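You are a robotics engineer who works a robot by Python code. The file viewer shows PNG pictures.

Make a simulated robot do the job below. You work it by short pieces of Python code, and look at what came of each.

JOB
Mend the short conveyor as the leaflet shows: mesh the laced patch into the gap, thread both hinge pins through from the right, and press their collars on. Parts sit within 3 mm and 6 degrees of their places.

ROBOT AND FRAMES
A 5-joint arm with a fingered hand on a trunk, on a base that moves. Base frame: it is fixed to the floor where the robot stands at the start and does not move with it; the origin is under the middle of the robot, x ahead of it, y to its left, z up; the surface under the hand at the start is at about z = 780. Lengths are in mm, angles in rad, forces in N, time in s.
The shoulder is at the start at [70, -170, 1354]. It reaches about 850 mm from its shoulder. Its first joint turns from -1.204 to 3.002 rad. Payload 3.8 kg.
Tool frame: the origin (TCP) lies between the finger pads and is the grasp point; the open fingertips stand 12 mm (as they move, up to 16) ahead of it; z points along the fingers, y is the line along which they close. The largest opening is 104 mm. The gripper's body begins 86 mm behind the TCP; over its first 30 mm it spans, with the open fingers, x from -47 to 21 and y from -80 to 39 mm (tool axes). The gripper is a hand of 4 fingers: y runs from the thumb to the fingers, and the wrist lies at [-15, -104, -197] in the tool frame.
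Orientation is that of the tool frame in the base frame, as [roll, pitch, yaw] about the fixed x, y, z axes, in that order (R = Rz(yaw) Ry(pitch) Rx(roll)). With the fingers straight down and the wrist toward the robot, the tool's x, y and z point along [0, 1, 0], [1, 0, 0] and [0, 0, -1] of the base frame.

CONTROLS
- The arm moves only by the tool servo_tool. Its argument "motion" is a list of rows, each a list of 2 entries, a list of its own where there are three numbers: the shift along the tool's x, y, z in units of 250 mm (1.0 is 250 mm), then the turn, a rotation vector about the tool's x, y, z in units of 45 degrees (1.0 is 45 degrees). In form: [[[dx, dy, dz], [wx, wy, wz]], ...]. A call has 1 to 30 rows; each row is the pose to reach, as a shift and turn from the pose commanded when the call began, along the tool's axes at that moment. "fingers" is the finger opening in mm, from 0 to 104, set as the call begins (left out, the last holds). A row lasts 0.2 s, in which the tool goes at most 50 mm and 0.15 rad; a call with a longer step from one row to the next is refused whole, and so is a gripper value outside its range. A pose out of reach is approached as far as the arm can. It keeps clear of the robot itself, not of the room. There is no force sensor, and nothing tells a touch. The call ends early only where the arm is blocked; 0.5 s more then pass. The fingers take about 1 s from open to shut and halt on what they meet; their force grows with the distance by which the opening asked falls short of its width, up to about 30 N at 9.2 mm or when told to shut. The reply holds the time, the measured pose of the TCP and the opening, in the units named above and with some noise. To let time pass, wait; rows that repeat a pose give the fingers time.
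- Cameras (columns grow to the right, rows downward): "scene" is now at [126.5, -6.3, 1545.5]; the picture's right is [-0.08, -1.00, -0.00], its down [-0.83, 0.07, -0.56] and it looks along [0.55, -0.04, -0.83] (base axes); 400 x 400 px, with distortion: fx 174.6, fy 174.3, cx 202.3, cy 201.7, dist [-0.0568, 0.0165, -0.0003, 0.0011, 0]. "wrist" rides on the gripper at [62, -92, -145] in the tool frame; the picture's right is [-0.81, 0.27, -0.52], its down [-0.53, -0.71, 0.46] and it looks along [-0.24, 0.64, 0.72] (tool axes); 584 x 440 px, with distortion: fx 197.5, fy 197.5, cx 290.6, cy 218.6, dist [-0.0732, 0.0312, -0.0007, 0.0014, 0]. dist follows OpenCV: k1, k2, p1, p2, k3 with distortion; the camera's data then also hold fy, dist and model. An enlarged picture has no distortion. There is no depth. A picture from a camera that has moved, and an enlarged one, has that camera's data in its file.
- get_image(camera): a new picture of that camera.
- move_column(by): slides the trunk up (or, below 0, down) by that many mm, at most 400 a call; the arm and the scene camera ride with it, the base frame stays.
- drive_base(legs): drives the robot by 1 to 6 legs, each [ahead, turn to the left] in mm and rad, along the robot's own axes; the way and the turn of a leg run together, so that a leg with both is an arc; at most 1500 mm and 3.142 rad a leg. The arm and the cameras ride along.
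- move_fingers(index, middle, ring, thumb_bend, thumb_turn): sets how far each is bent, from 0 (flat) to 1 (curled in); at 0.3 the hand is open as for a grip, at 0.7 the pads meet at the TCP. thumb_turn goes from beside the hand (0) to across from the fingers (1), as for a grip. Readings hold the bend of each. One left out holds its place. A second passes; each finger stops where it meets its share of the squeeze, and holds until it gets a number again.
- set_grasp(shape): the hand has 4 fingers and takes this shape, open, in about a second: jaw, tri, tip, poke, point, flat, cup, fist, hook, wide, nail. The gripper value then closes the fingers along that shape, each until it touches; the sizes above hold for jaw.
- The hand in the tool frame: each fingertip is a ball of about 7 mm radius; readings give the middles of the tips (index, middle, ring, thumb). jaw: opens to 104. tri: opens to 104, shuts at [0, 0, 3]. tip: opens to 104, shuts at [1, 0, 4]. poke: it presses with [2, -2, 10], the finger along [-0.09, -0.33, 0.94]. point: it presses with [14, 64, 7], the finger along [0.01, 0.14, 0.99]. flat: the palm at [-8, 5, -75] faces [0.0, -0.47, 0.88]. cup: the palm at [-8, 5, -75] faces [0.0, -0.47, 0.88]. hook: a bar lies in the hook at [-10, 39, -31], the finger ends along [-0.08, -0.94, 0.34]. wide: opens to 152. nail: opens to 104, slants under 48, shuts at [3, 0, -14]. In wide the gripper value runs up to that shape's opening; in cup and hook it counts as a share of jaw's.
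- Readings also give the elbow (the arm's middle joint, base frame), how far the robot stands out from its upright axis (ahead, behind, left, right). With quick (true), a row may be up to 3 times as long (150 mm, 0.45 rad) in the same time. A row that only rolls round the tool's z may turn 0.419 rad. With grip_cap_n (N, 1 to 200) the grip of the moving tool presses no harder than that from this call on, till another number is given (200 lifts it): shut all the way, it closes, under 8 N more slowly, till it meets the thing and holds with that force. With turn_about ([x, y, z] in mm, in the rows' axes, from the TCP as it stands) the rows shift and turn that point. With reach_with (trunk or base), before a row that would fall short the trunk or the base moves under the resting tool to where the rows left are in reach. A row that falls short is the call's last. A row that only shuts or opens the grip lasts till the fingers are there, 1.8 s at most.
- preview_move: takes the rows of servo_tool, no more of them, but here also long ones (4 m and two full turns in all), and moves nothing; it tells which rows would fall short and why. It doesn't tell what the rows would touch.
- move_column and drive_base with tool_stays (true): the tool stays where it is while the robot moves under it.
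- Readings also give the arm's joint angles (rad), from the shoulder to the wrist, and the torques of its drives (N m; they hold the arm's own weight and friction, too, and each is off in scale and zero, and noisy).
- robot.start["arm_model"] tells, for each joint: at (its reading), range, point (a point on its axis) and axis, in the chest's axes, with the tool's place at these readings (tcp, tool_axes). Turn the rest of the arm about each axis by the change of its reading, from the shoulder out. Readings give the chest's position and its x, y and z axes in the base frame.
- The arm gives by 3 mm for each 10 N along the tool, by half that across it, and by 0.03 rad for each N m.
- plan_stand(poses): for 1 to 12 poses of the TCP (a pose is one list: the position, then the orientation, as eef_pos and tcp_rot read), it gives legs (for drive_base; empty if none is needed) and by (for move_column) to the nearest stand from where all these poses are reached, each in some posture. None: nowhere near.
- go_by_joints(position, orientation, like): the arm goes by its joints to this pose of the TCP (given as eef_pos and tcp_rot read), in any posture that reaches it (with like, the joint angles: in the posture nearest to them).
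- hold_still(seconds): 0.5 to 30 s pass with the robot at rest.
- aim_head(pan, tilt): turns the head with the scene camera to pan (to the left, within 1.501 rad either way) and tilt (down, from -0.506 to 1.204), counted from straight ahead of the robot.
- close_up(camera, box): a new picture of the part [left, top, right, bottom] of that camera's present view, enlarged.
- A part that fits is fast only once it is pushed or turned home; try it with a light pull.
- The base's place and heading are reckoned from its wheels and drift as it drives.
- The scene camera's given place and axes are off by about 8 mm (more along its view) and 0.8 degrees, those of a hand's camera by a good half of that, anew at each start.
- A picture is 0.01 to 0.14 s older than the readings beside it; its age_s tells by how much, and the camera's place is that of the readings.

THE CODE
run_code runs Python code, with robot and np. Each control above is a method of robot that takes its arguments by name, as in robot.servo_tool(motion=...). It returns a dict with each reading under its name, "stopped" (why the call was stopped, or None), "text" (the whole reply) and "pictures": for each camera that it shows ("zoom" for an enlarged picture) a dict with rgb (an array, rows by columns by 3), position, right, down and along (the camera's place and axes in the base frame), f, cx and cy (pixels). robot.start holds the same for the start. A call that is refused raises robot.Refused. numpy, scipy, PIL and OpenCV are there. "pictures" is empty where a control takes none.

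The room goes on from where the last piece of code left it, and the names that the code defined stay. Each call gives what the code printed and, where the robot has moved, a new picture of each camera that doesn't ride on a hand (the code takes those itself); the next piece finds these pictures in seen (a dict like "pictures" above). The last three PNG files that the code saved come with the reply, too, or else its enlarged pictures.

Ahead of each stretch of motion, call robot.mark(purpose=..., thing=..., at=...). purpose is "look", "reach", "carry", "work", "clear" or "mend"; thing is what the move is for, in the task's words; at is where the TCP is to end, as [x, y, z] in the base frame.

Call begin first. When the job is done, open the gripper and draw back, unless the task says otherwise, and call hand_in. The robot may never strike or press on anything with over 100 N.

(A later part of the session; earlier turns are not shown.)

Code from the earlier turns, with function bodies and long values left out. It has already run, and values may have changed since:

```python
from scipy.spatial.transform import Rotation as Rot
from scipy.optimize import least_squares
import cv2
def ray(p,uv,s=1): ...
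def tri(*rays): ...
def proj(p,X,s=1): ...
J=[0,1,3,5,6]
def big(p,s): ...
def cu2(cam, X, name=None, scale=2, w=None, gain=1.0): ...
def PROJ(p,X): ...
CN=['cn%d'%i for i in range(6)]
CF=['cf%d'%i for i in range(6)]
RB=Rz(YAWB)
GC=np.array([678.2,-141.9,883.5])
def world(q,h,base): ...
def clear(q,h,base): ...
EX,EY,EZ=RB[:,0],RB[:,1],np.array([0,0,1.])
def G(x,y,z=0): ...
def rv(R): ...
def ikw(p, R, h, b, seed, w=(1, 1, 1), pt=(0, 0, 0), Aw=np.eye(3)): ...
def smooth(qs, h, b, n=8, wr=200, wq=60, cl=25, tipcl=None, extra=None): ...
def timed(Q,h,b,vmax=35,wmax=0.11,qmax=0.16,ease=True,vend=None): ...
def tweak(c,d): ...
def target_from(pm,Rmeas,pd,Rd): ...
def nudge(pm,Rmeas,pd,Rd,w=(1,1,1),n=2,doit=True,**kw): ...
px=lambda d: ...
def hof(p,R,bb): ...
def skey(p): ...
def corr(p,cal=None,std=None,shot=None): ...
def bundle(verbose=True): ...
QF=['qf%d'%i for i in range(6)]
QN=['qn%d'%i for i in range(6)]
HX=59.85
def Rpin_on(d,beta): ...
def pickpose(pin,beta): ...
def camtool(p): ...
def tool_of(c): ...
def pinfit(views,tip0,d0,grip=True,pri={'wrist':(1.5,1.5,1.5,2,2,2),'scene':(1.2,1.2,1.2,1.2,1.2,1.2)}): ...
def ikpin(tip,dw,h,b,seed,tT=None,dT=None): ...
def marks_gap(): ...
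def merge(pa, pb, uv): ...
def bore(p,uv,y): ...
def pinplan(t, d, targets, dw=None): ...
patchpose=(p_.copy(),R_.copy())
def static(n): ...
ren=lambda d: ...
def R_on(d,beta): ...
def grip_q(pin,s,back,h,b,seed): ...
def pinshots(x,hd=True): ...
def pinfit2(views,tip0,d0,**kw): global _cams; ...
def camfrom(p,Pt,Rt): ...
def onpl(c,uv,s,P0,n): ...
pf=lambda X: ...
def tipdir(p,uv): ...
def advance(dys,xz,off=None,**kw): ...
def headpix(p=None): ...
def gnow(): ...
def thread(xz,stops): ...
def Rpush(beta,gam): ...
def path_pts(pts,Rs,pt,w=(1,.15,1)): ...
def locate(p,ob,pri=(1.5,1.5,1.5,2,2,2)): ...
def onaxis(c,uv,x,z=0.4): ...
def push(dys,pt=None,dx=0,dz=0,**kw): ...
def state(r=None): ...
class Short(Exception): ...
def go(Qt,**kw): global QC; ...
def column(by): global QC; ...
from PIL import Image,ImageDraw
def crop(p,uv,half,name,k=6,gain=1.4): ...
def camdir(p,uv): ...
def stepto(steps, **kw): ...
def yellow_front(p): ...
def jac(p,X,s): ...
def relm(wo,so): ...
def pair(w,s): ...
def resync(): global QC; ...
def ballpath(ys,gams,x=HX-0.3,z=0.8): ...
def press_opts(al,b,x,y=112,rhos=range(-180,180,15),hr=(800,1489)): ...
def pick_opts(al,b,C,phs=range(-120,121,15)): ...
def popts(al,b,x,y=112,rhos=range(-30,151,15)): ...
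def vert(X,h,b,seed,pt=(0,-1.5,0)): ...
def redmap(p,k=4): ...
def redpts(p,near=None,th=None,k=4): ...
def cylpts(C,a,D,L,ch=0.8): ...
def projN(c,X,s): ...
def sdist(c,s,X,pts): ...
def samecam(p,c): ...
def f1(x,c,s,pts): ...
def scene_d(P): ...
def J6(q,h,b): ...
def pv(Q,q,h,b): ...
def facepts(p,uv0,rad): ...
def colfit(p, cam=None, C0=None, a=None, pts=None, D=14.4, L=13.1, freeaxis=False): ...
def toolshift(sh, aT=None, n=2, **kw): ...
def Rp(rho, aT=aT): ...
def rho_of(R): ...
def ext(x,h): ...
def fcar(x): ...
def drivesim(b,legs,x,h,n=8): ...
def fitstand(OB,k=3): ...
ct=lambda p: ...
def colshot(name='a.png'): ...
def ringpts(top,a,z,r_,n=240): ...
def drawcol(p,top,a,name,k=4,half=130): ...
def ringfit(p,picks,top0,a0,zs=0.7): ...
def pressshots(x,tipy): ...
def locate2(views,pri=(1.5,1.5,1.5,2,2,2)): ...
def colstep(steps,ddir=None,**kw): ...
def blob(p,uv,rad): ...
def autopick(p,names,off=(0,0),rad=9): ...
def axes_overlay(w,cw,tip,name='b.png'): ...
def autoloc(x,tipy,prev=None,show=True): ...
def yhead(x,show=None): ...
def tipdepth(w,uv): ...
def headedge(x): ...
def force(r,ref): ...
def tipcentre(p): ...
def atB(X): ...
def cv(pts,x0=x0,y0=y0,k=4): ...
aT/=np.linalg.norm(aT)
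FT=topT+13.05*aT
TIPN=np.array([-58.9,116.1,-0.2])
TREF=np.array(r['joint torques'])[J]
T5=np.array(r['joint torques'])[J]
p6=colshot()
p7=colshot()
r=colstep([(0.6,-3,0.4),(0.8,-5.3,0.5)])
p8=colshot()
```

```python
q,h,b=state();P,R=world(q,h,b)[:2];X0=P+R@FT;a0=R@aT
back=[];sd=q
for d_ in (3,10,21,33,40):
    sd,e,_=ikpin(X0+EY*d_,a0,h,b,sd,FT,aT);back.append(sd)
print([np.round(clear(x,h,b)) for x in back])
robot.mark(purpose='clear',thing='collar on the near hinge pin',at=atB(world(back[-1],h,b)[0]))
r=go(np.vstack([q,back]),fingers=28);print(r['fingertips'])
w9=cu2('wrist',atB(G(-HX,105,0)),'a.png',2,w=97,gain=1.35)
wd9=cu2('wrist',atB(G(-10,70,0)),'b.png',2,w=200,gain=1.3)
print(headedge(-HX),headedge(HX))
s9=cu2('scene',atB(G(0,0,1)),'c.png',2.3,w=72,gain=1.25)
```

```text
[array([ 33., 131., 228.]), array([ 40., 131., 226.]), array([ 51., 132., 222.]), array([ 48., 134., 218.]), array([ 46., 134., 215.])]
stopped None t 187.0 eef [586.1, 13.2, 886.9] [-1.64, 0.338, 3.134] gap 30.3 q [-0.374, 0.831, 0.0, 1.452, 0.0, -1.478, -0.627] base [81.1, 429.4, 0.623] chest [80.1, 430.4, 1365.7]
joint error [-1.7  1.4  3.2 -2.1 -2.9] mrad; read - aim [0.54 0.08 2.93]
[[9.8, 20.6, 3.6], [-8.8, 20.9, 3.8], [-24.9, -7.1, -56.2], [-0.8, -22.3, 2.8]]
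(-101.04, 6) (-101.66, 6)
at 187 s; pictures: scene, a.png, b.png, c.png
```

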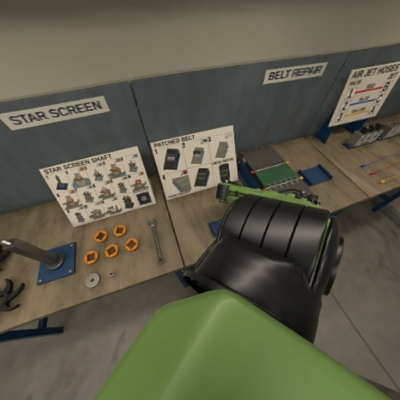

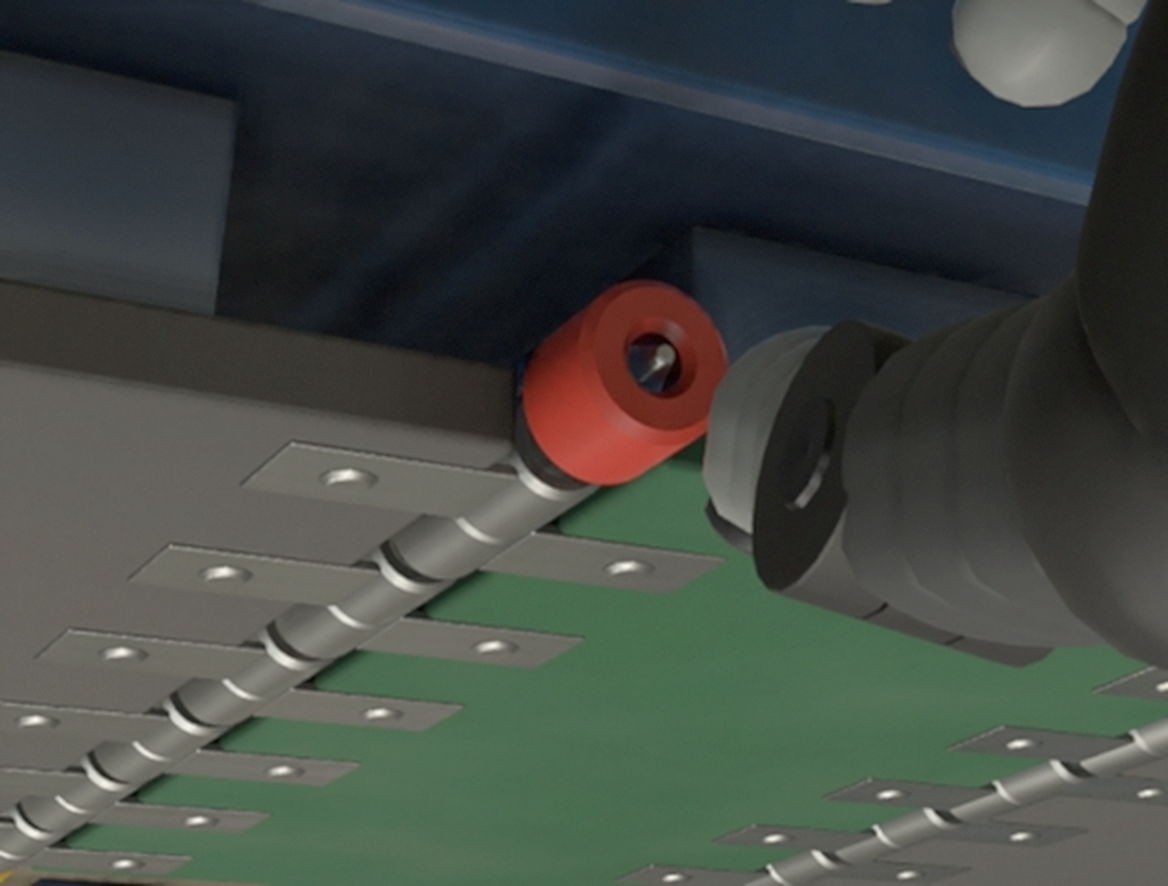

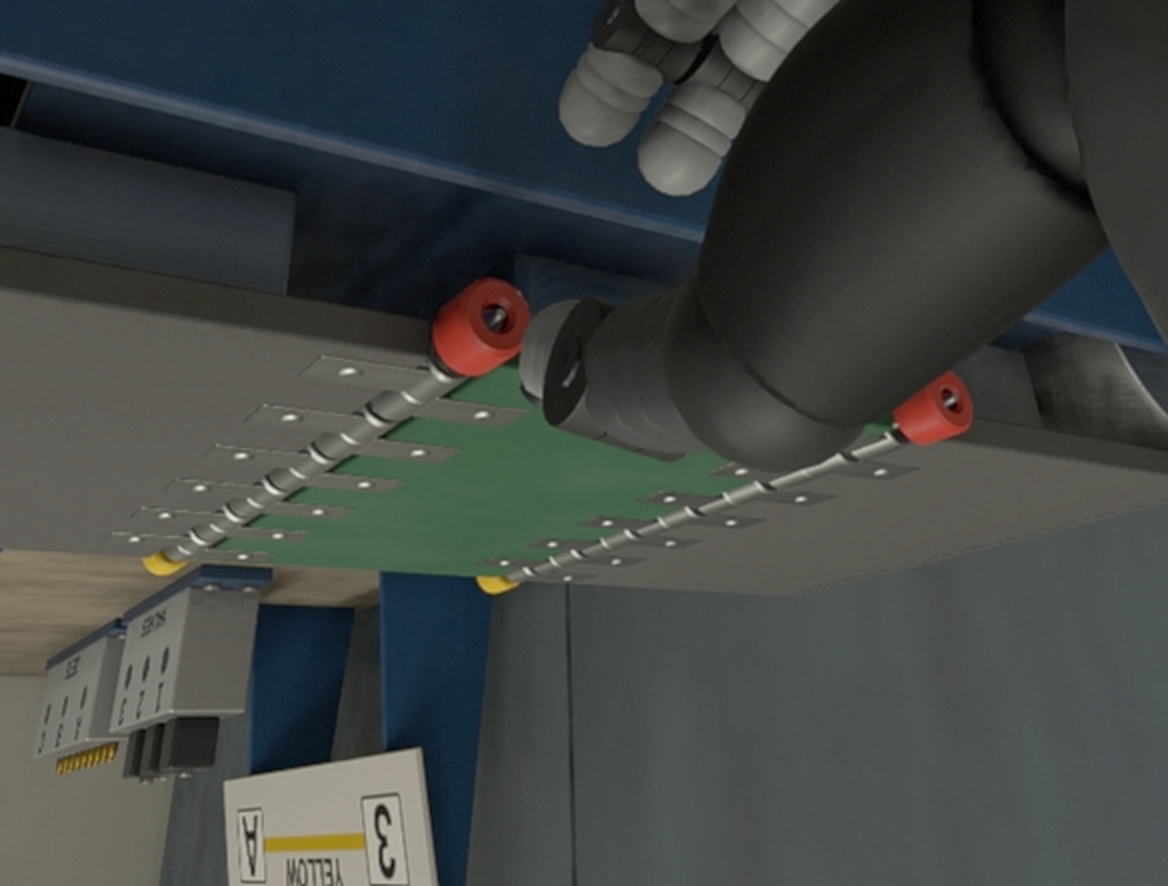

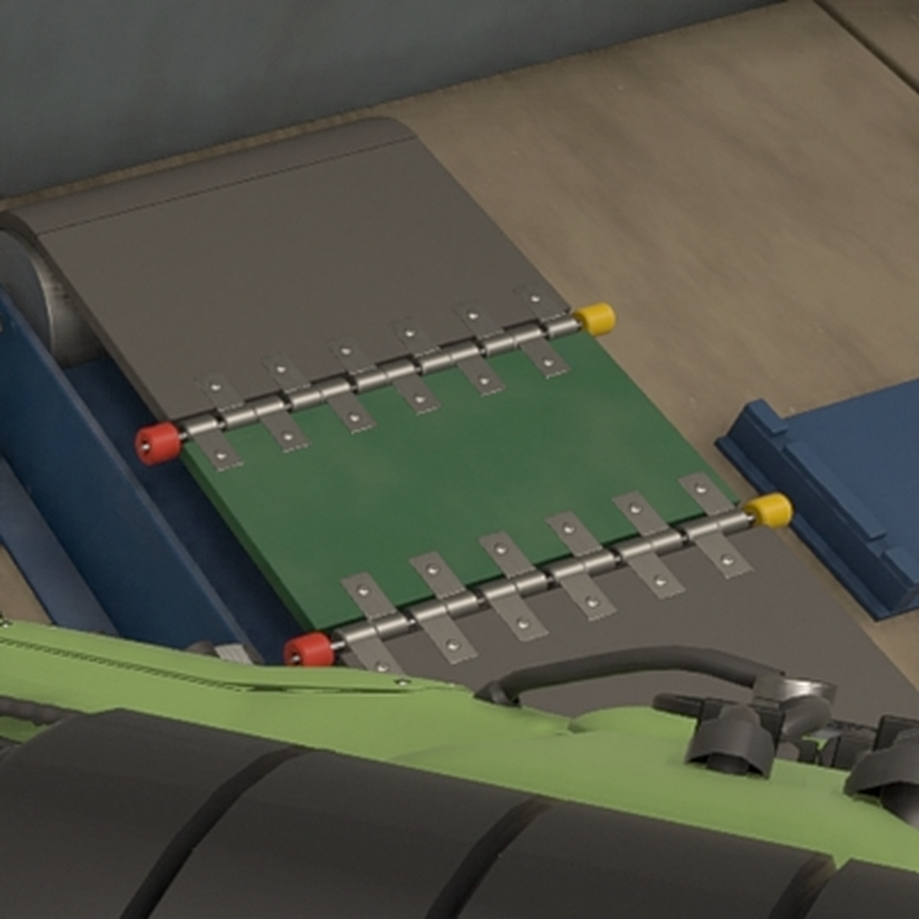

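```python
def coarse(p_,names,R_=18):
    g=cv2.GaussianBlur(np.asarray(big(p_,p_['s']).convert('L'),np.float32),(0,0),1.5);g=g-cv2.medianBlur(g.astype(np.uint8),21)
    U=np.array([PROJ(p_,static(n)) for n in names]);ok=(U[:,0]>25)&(U[:,0]<g.shape[1]-25)&(U[:,1]>25)&(U[:,1]<g.shape[0]-25)
    best=max(((np.minimum(g[(U[ok,1]+dv).round().astype(int),(U[ok,0]+du).round().astype(int)],60).sum(),du,dv) for du in range(-R_,R_+1) for dv in range(-R_,R_+1)))
    ob=autopick(p_,[n for n,k in zip(names,ok) if k],best[1:],8)
    for it in range(4):
        cd=locate(p_,ob);res={n:np.linalg.norm(proj(cd,static(n),p_['s'])-uv) for n,uv in ob.items()};bad=[n for n in res if res[n]>3]
        if not bad: break
        ob={n:uv for n,uv in ob.items() if n not in bad or res[n]<max(res.values())*0.7}
    return ob
names=QF+CF+QN+CN;views=[(s9,coarse(s9,names)),(wd9,coarse(wd9,names))];print([len(v[1]) for v in views])
pri=np.array((1.5,1.5,1.5,2,2,2))
def X_of(n,x):
    if n[0]!='q': return static(n)
    return patchpose[0]+RB@x[:3]+Rot.from_rotvec(RB@x[3:6]/100).as_matrix()@(static(n)-patchpose[0])
def f(x):
    r_=[x[:6]/5]
    for i,(p_,ob) in enumerate(views):
        c=tweak(corr(p_),x[6+6*i:12+6*i]);r_.append(x[6+6*i:12+6*i]/pri)
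        r_+=[(proj(c,X_of(n,x),p_['s'])-uv)/1.0 for n,uv in ob.items()]
    return np.concatenate(r_)
so=least_squares(f,np.zeros(18),loss='soft_l1');x=so.x
print('patch centre in gap frame',(patchpose[0]+RB@x[:3]-GC)@RB,'turn deg',np.degrees(rv(RB.T@Rot.from_rotvec(RB@x[3:6]/100).as_matrix()@patchpose[1])),'rms',np.sqrt((so.fun**2).mean()))
cS=tweak(corr(s9),x[6:12]);cW=tweak(corr(wd9),x[12:18])
im=big(s9,2.3).convert('RGB');dr=ImageDraw.Draw(im)
for xx in (HX,-HX):
    for Xs,col in ((cylpts(G(xx,101.6+6.5,0),EY,15,13),'cyan'),(cylpts(G(xx,-101.3-6.65,0),EY,13.9,13.3),'magenta')):
        hull=cv2.convexHull(projN(cS,Xs,2.3).astype(np.float32))[:,0];dr.line([tuple(v) for v in np.vstack([hull,hull[:1]])],fill=col)
im.crop((100,260,830,720)).resize((1460,920),Image.BICUBIC).save('a.png')
print('near tip',(tri(ray(cS,(295,658),2.3),ray(cW,(499,315),2))[0]-GC)@RB,'far tip',(tri(ray(cS,(144,447),2.3),ray(cW,(955,400),2))[0]-GC)@RB)
```

```text
locate rms 0.40 [ 0.8 -0.1  0.3  0.5  0.  -1.3]
  locate rms 0.43 [ 0.9  0.4  1.9 -0.3 -0.6 -1.8]
[24, 23]
patch centre in gap frame [ 0.14  1.84 -0.05] turn deg [-0.02  0.04  0.02] rms 0.21217735782139452
near tip [-58.59 112.62  -0.79] far tip [ 60.97 114.71   0.37]
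at 187 s; pictures: a.png
```

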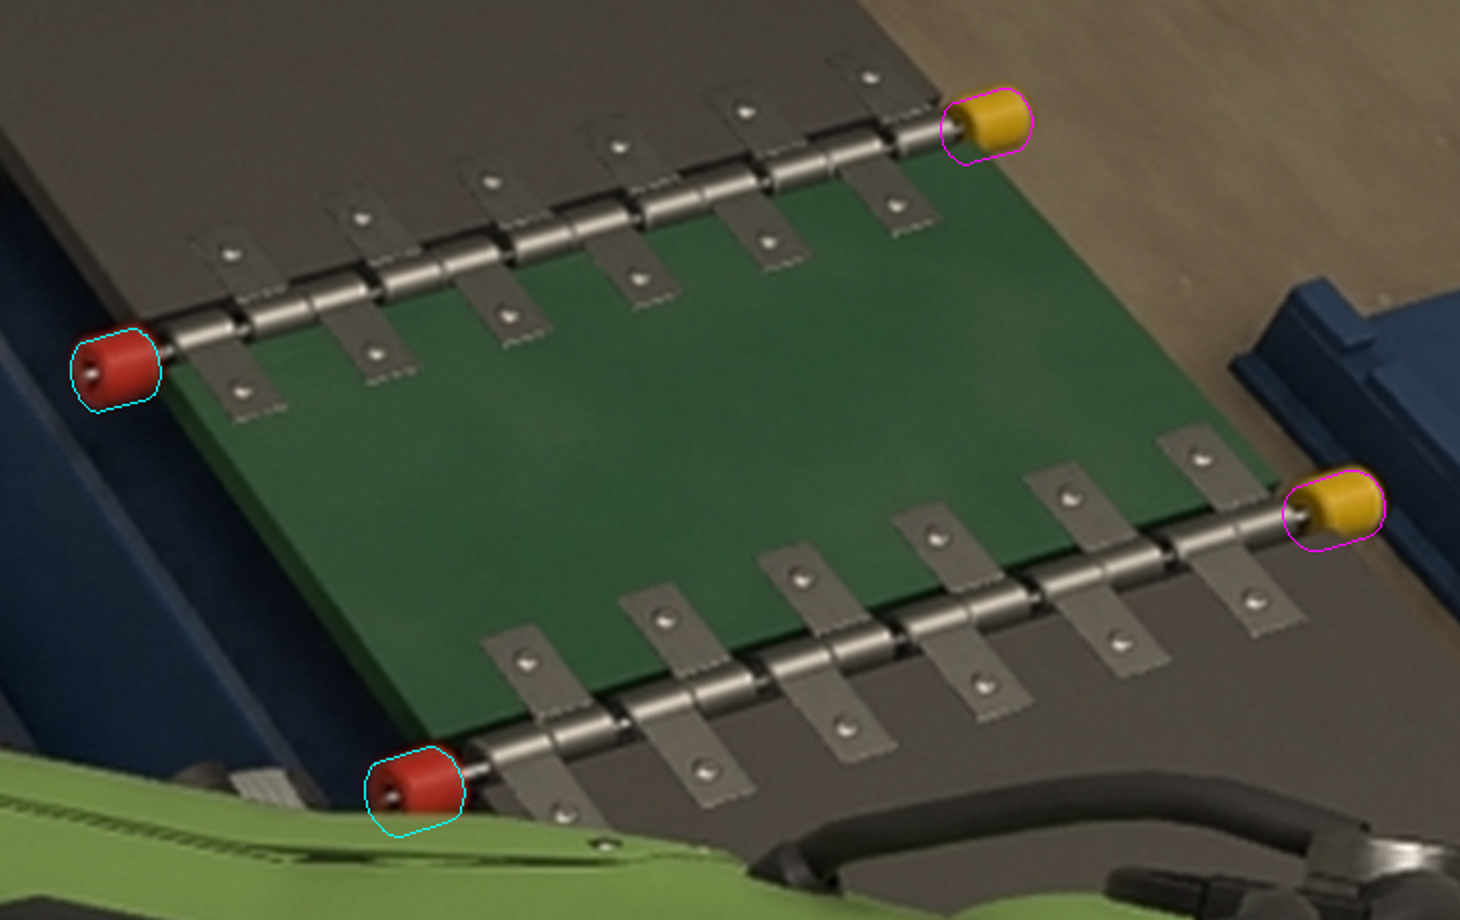

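```python
q,h,b=state();P,R=world(q,h,b)[:2];print((P-GC)@RB)
qe,e,er=ikw(P+RB@np.array([-5,85,45.]),R,h,b,q);print(qe,e,er,np.round(clear(qe,h,b)))
Q=smooth([q,qe],h,b,n=4,cl=45);T=timed(Q,h,b,vmax=30,wmax=0.1);print(len(T),[min(clear(x,h,b)).round() for x in T])
robot.mark(purpose='clear',thing='mended conveyor',at=atB(world(qe,h,b)[0]))
r=go(T,fingers=70)
print(headedge(-HX),headedge(HX))
s10=cu2('scene',atB(G(0,0,1)),'a.png',2.3,w=90,gain=1.25)
w10=cu2('wrist',atB(G(0,60,0)),'b.png',2,w=170,gain=1.3)
p=robot.get_image(camera='scene')['pictures']['scene'];Image.fromarray(p['rgb']).resize((1000,1000),Image.BICUBIC).save('c.png')
```

```text
[-60.7  154.31  -4.02]
[-0.3   0.79  1.72 -1.78 -0.67] 0.010902950392368327 [ 2.5   0.7  -0.25] [ 87. 188. 206.]
6 [np.float64(48.0), np.float64(58.0), np.float64(68.0), np.float64(78.0), np.float64(85.0), np.float64(87.0)]
stopped None t 189.0 eef [583.1, 97.0, 930.8] [-1.687, 0.331, 3.115] gap 68.1 q [-0.304, 0.792, 0.0, 1.723, 0.0, -1.777, -0.67] base [81.1, 429.4, 0.623] chest [79.9, 430.3, 1365.7]
joint error [-5.1  2.1  2.1  4.1  3.4] mrad; read - aim [ 1.7  -1.08  1.82]
(-101.03, 6) (-101.7, 6)
at 189 s; pictures: scene, a.png, b.png, c.png
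```

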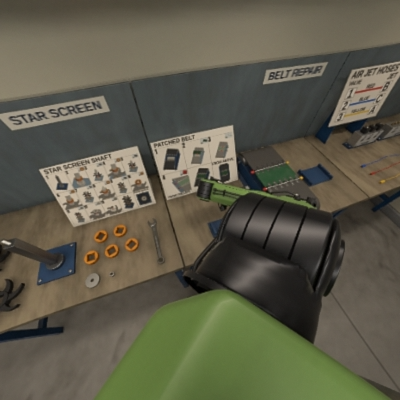

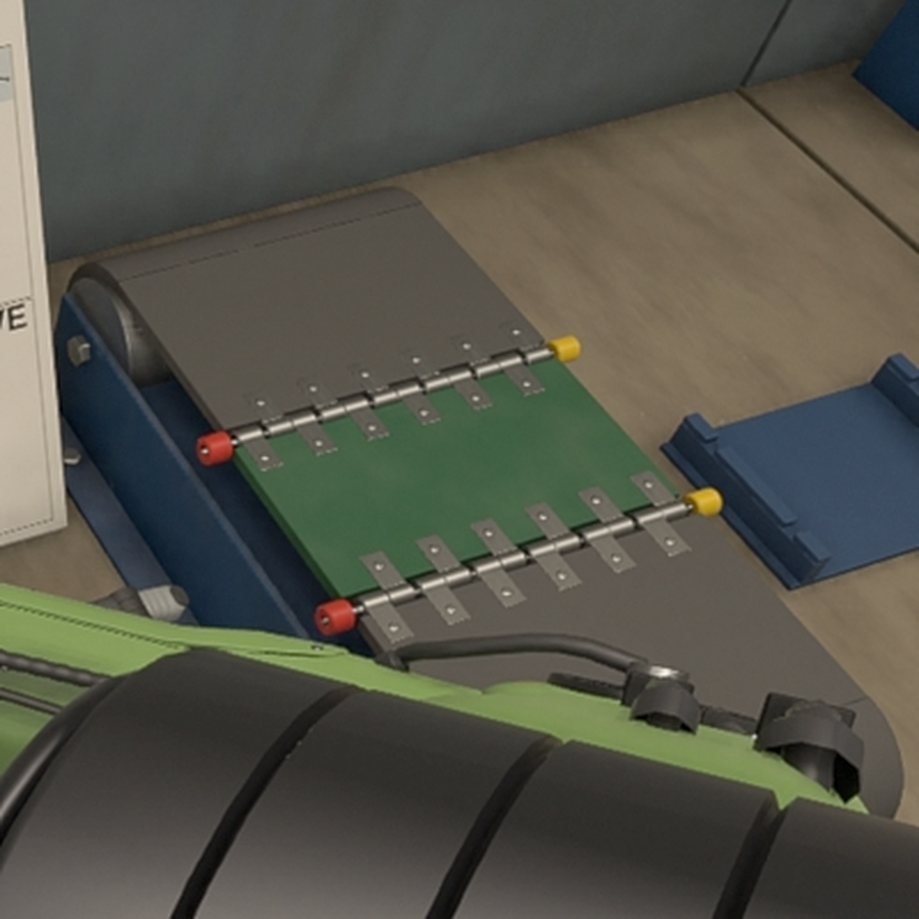

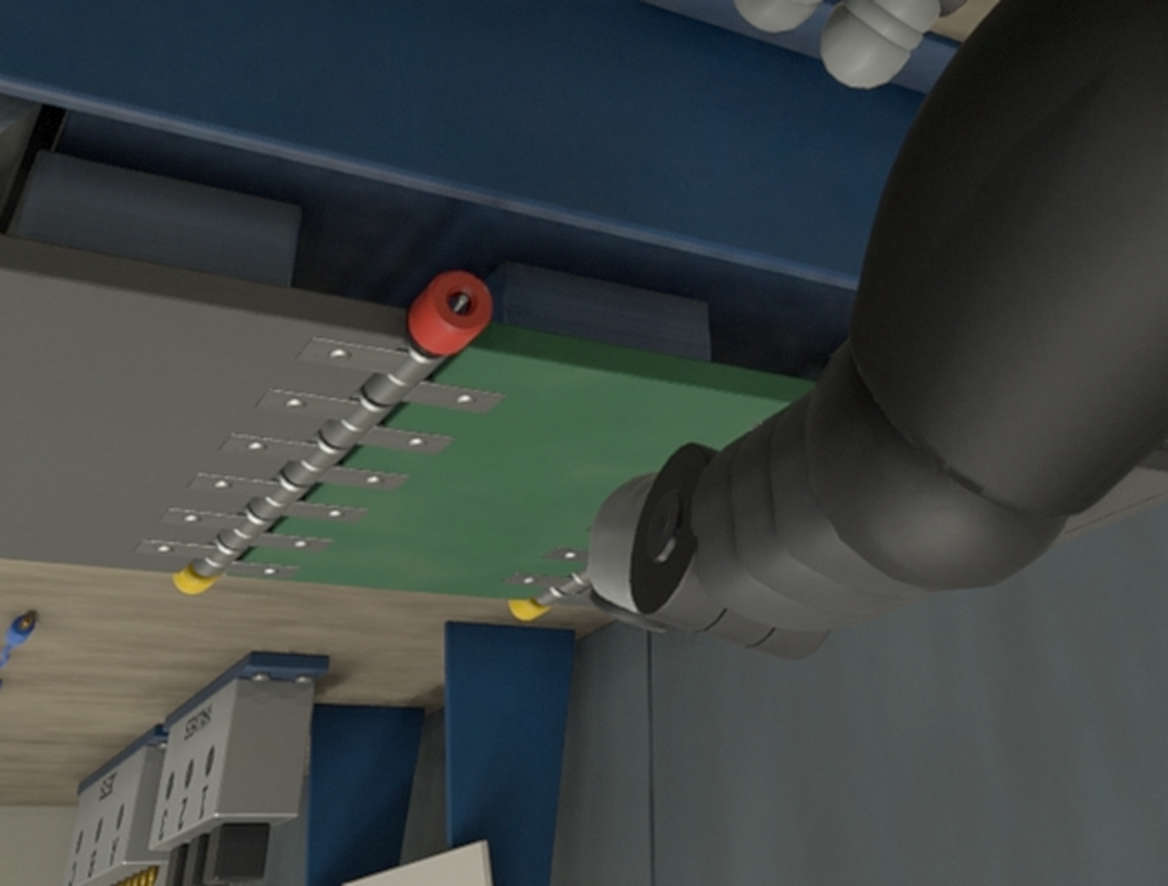

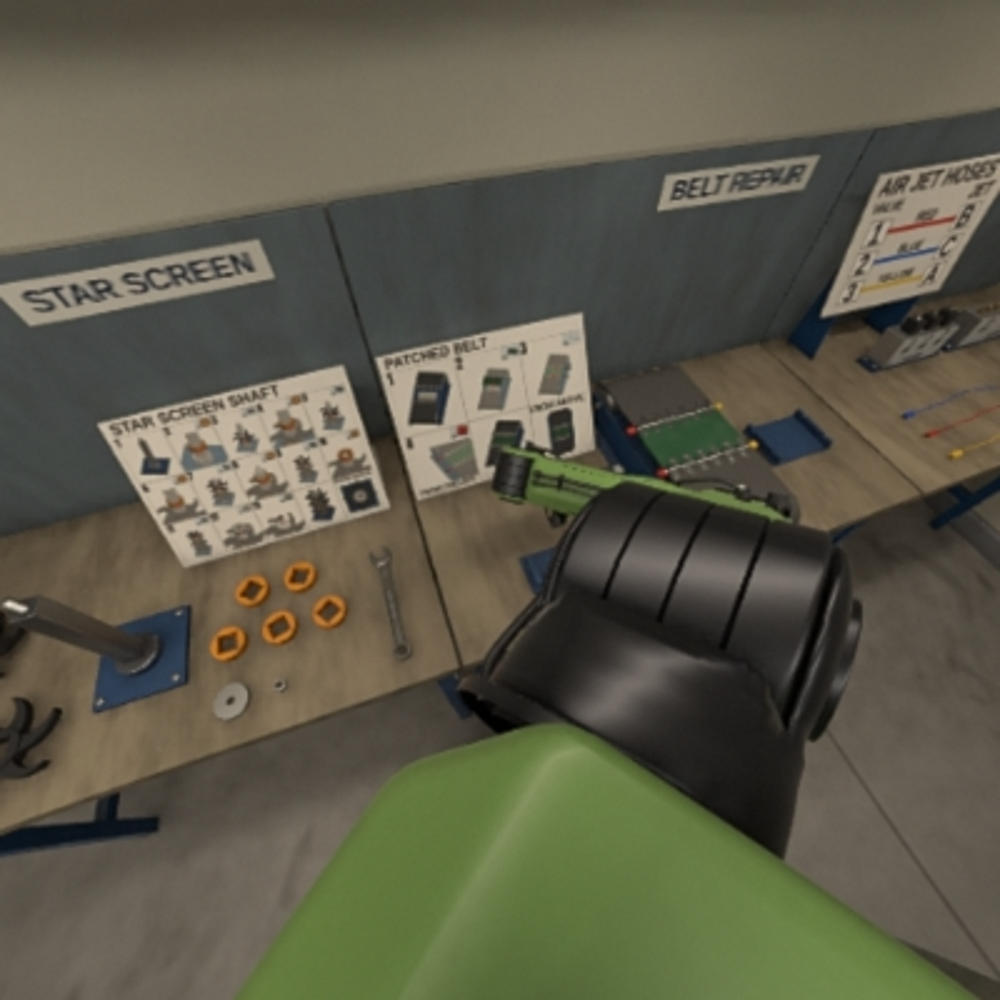

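Request:
hand_in()

```text
Handed in.
```

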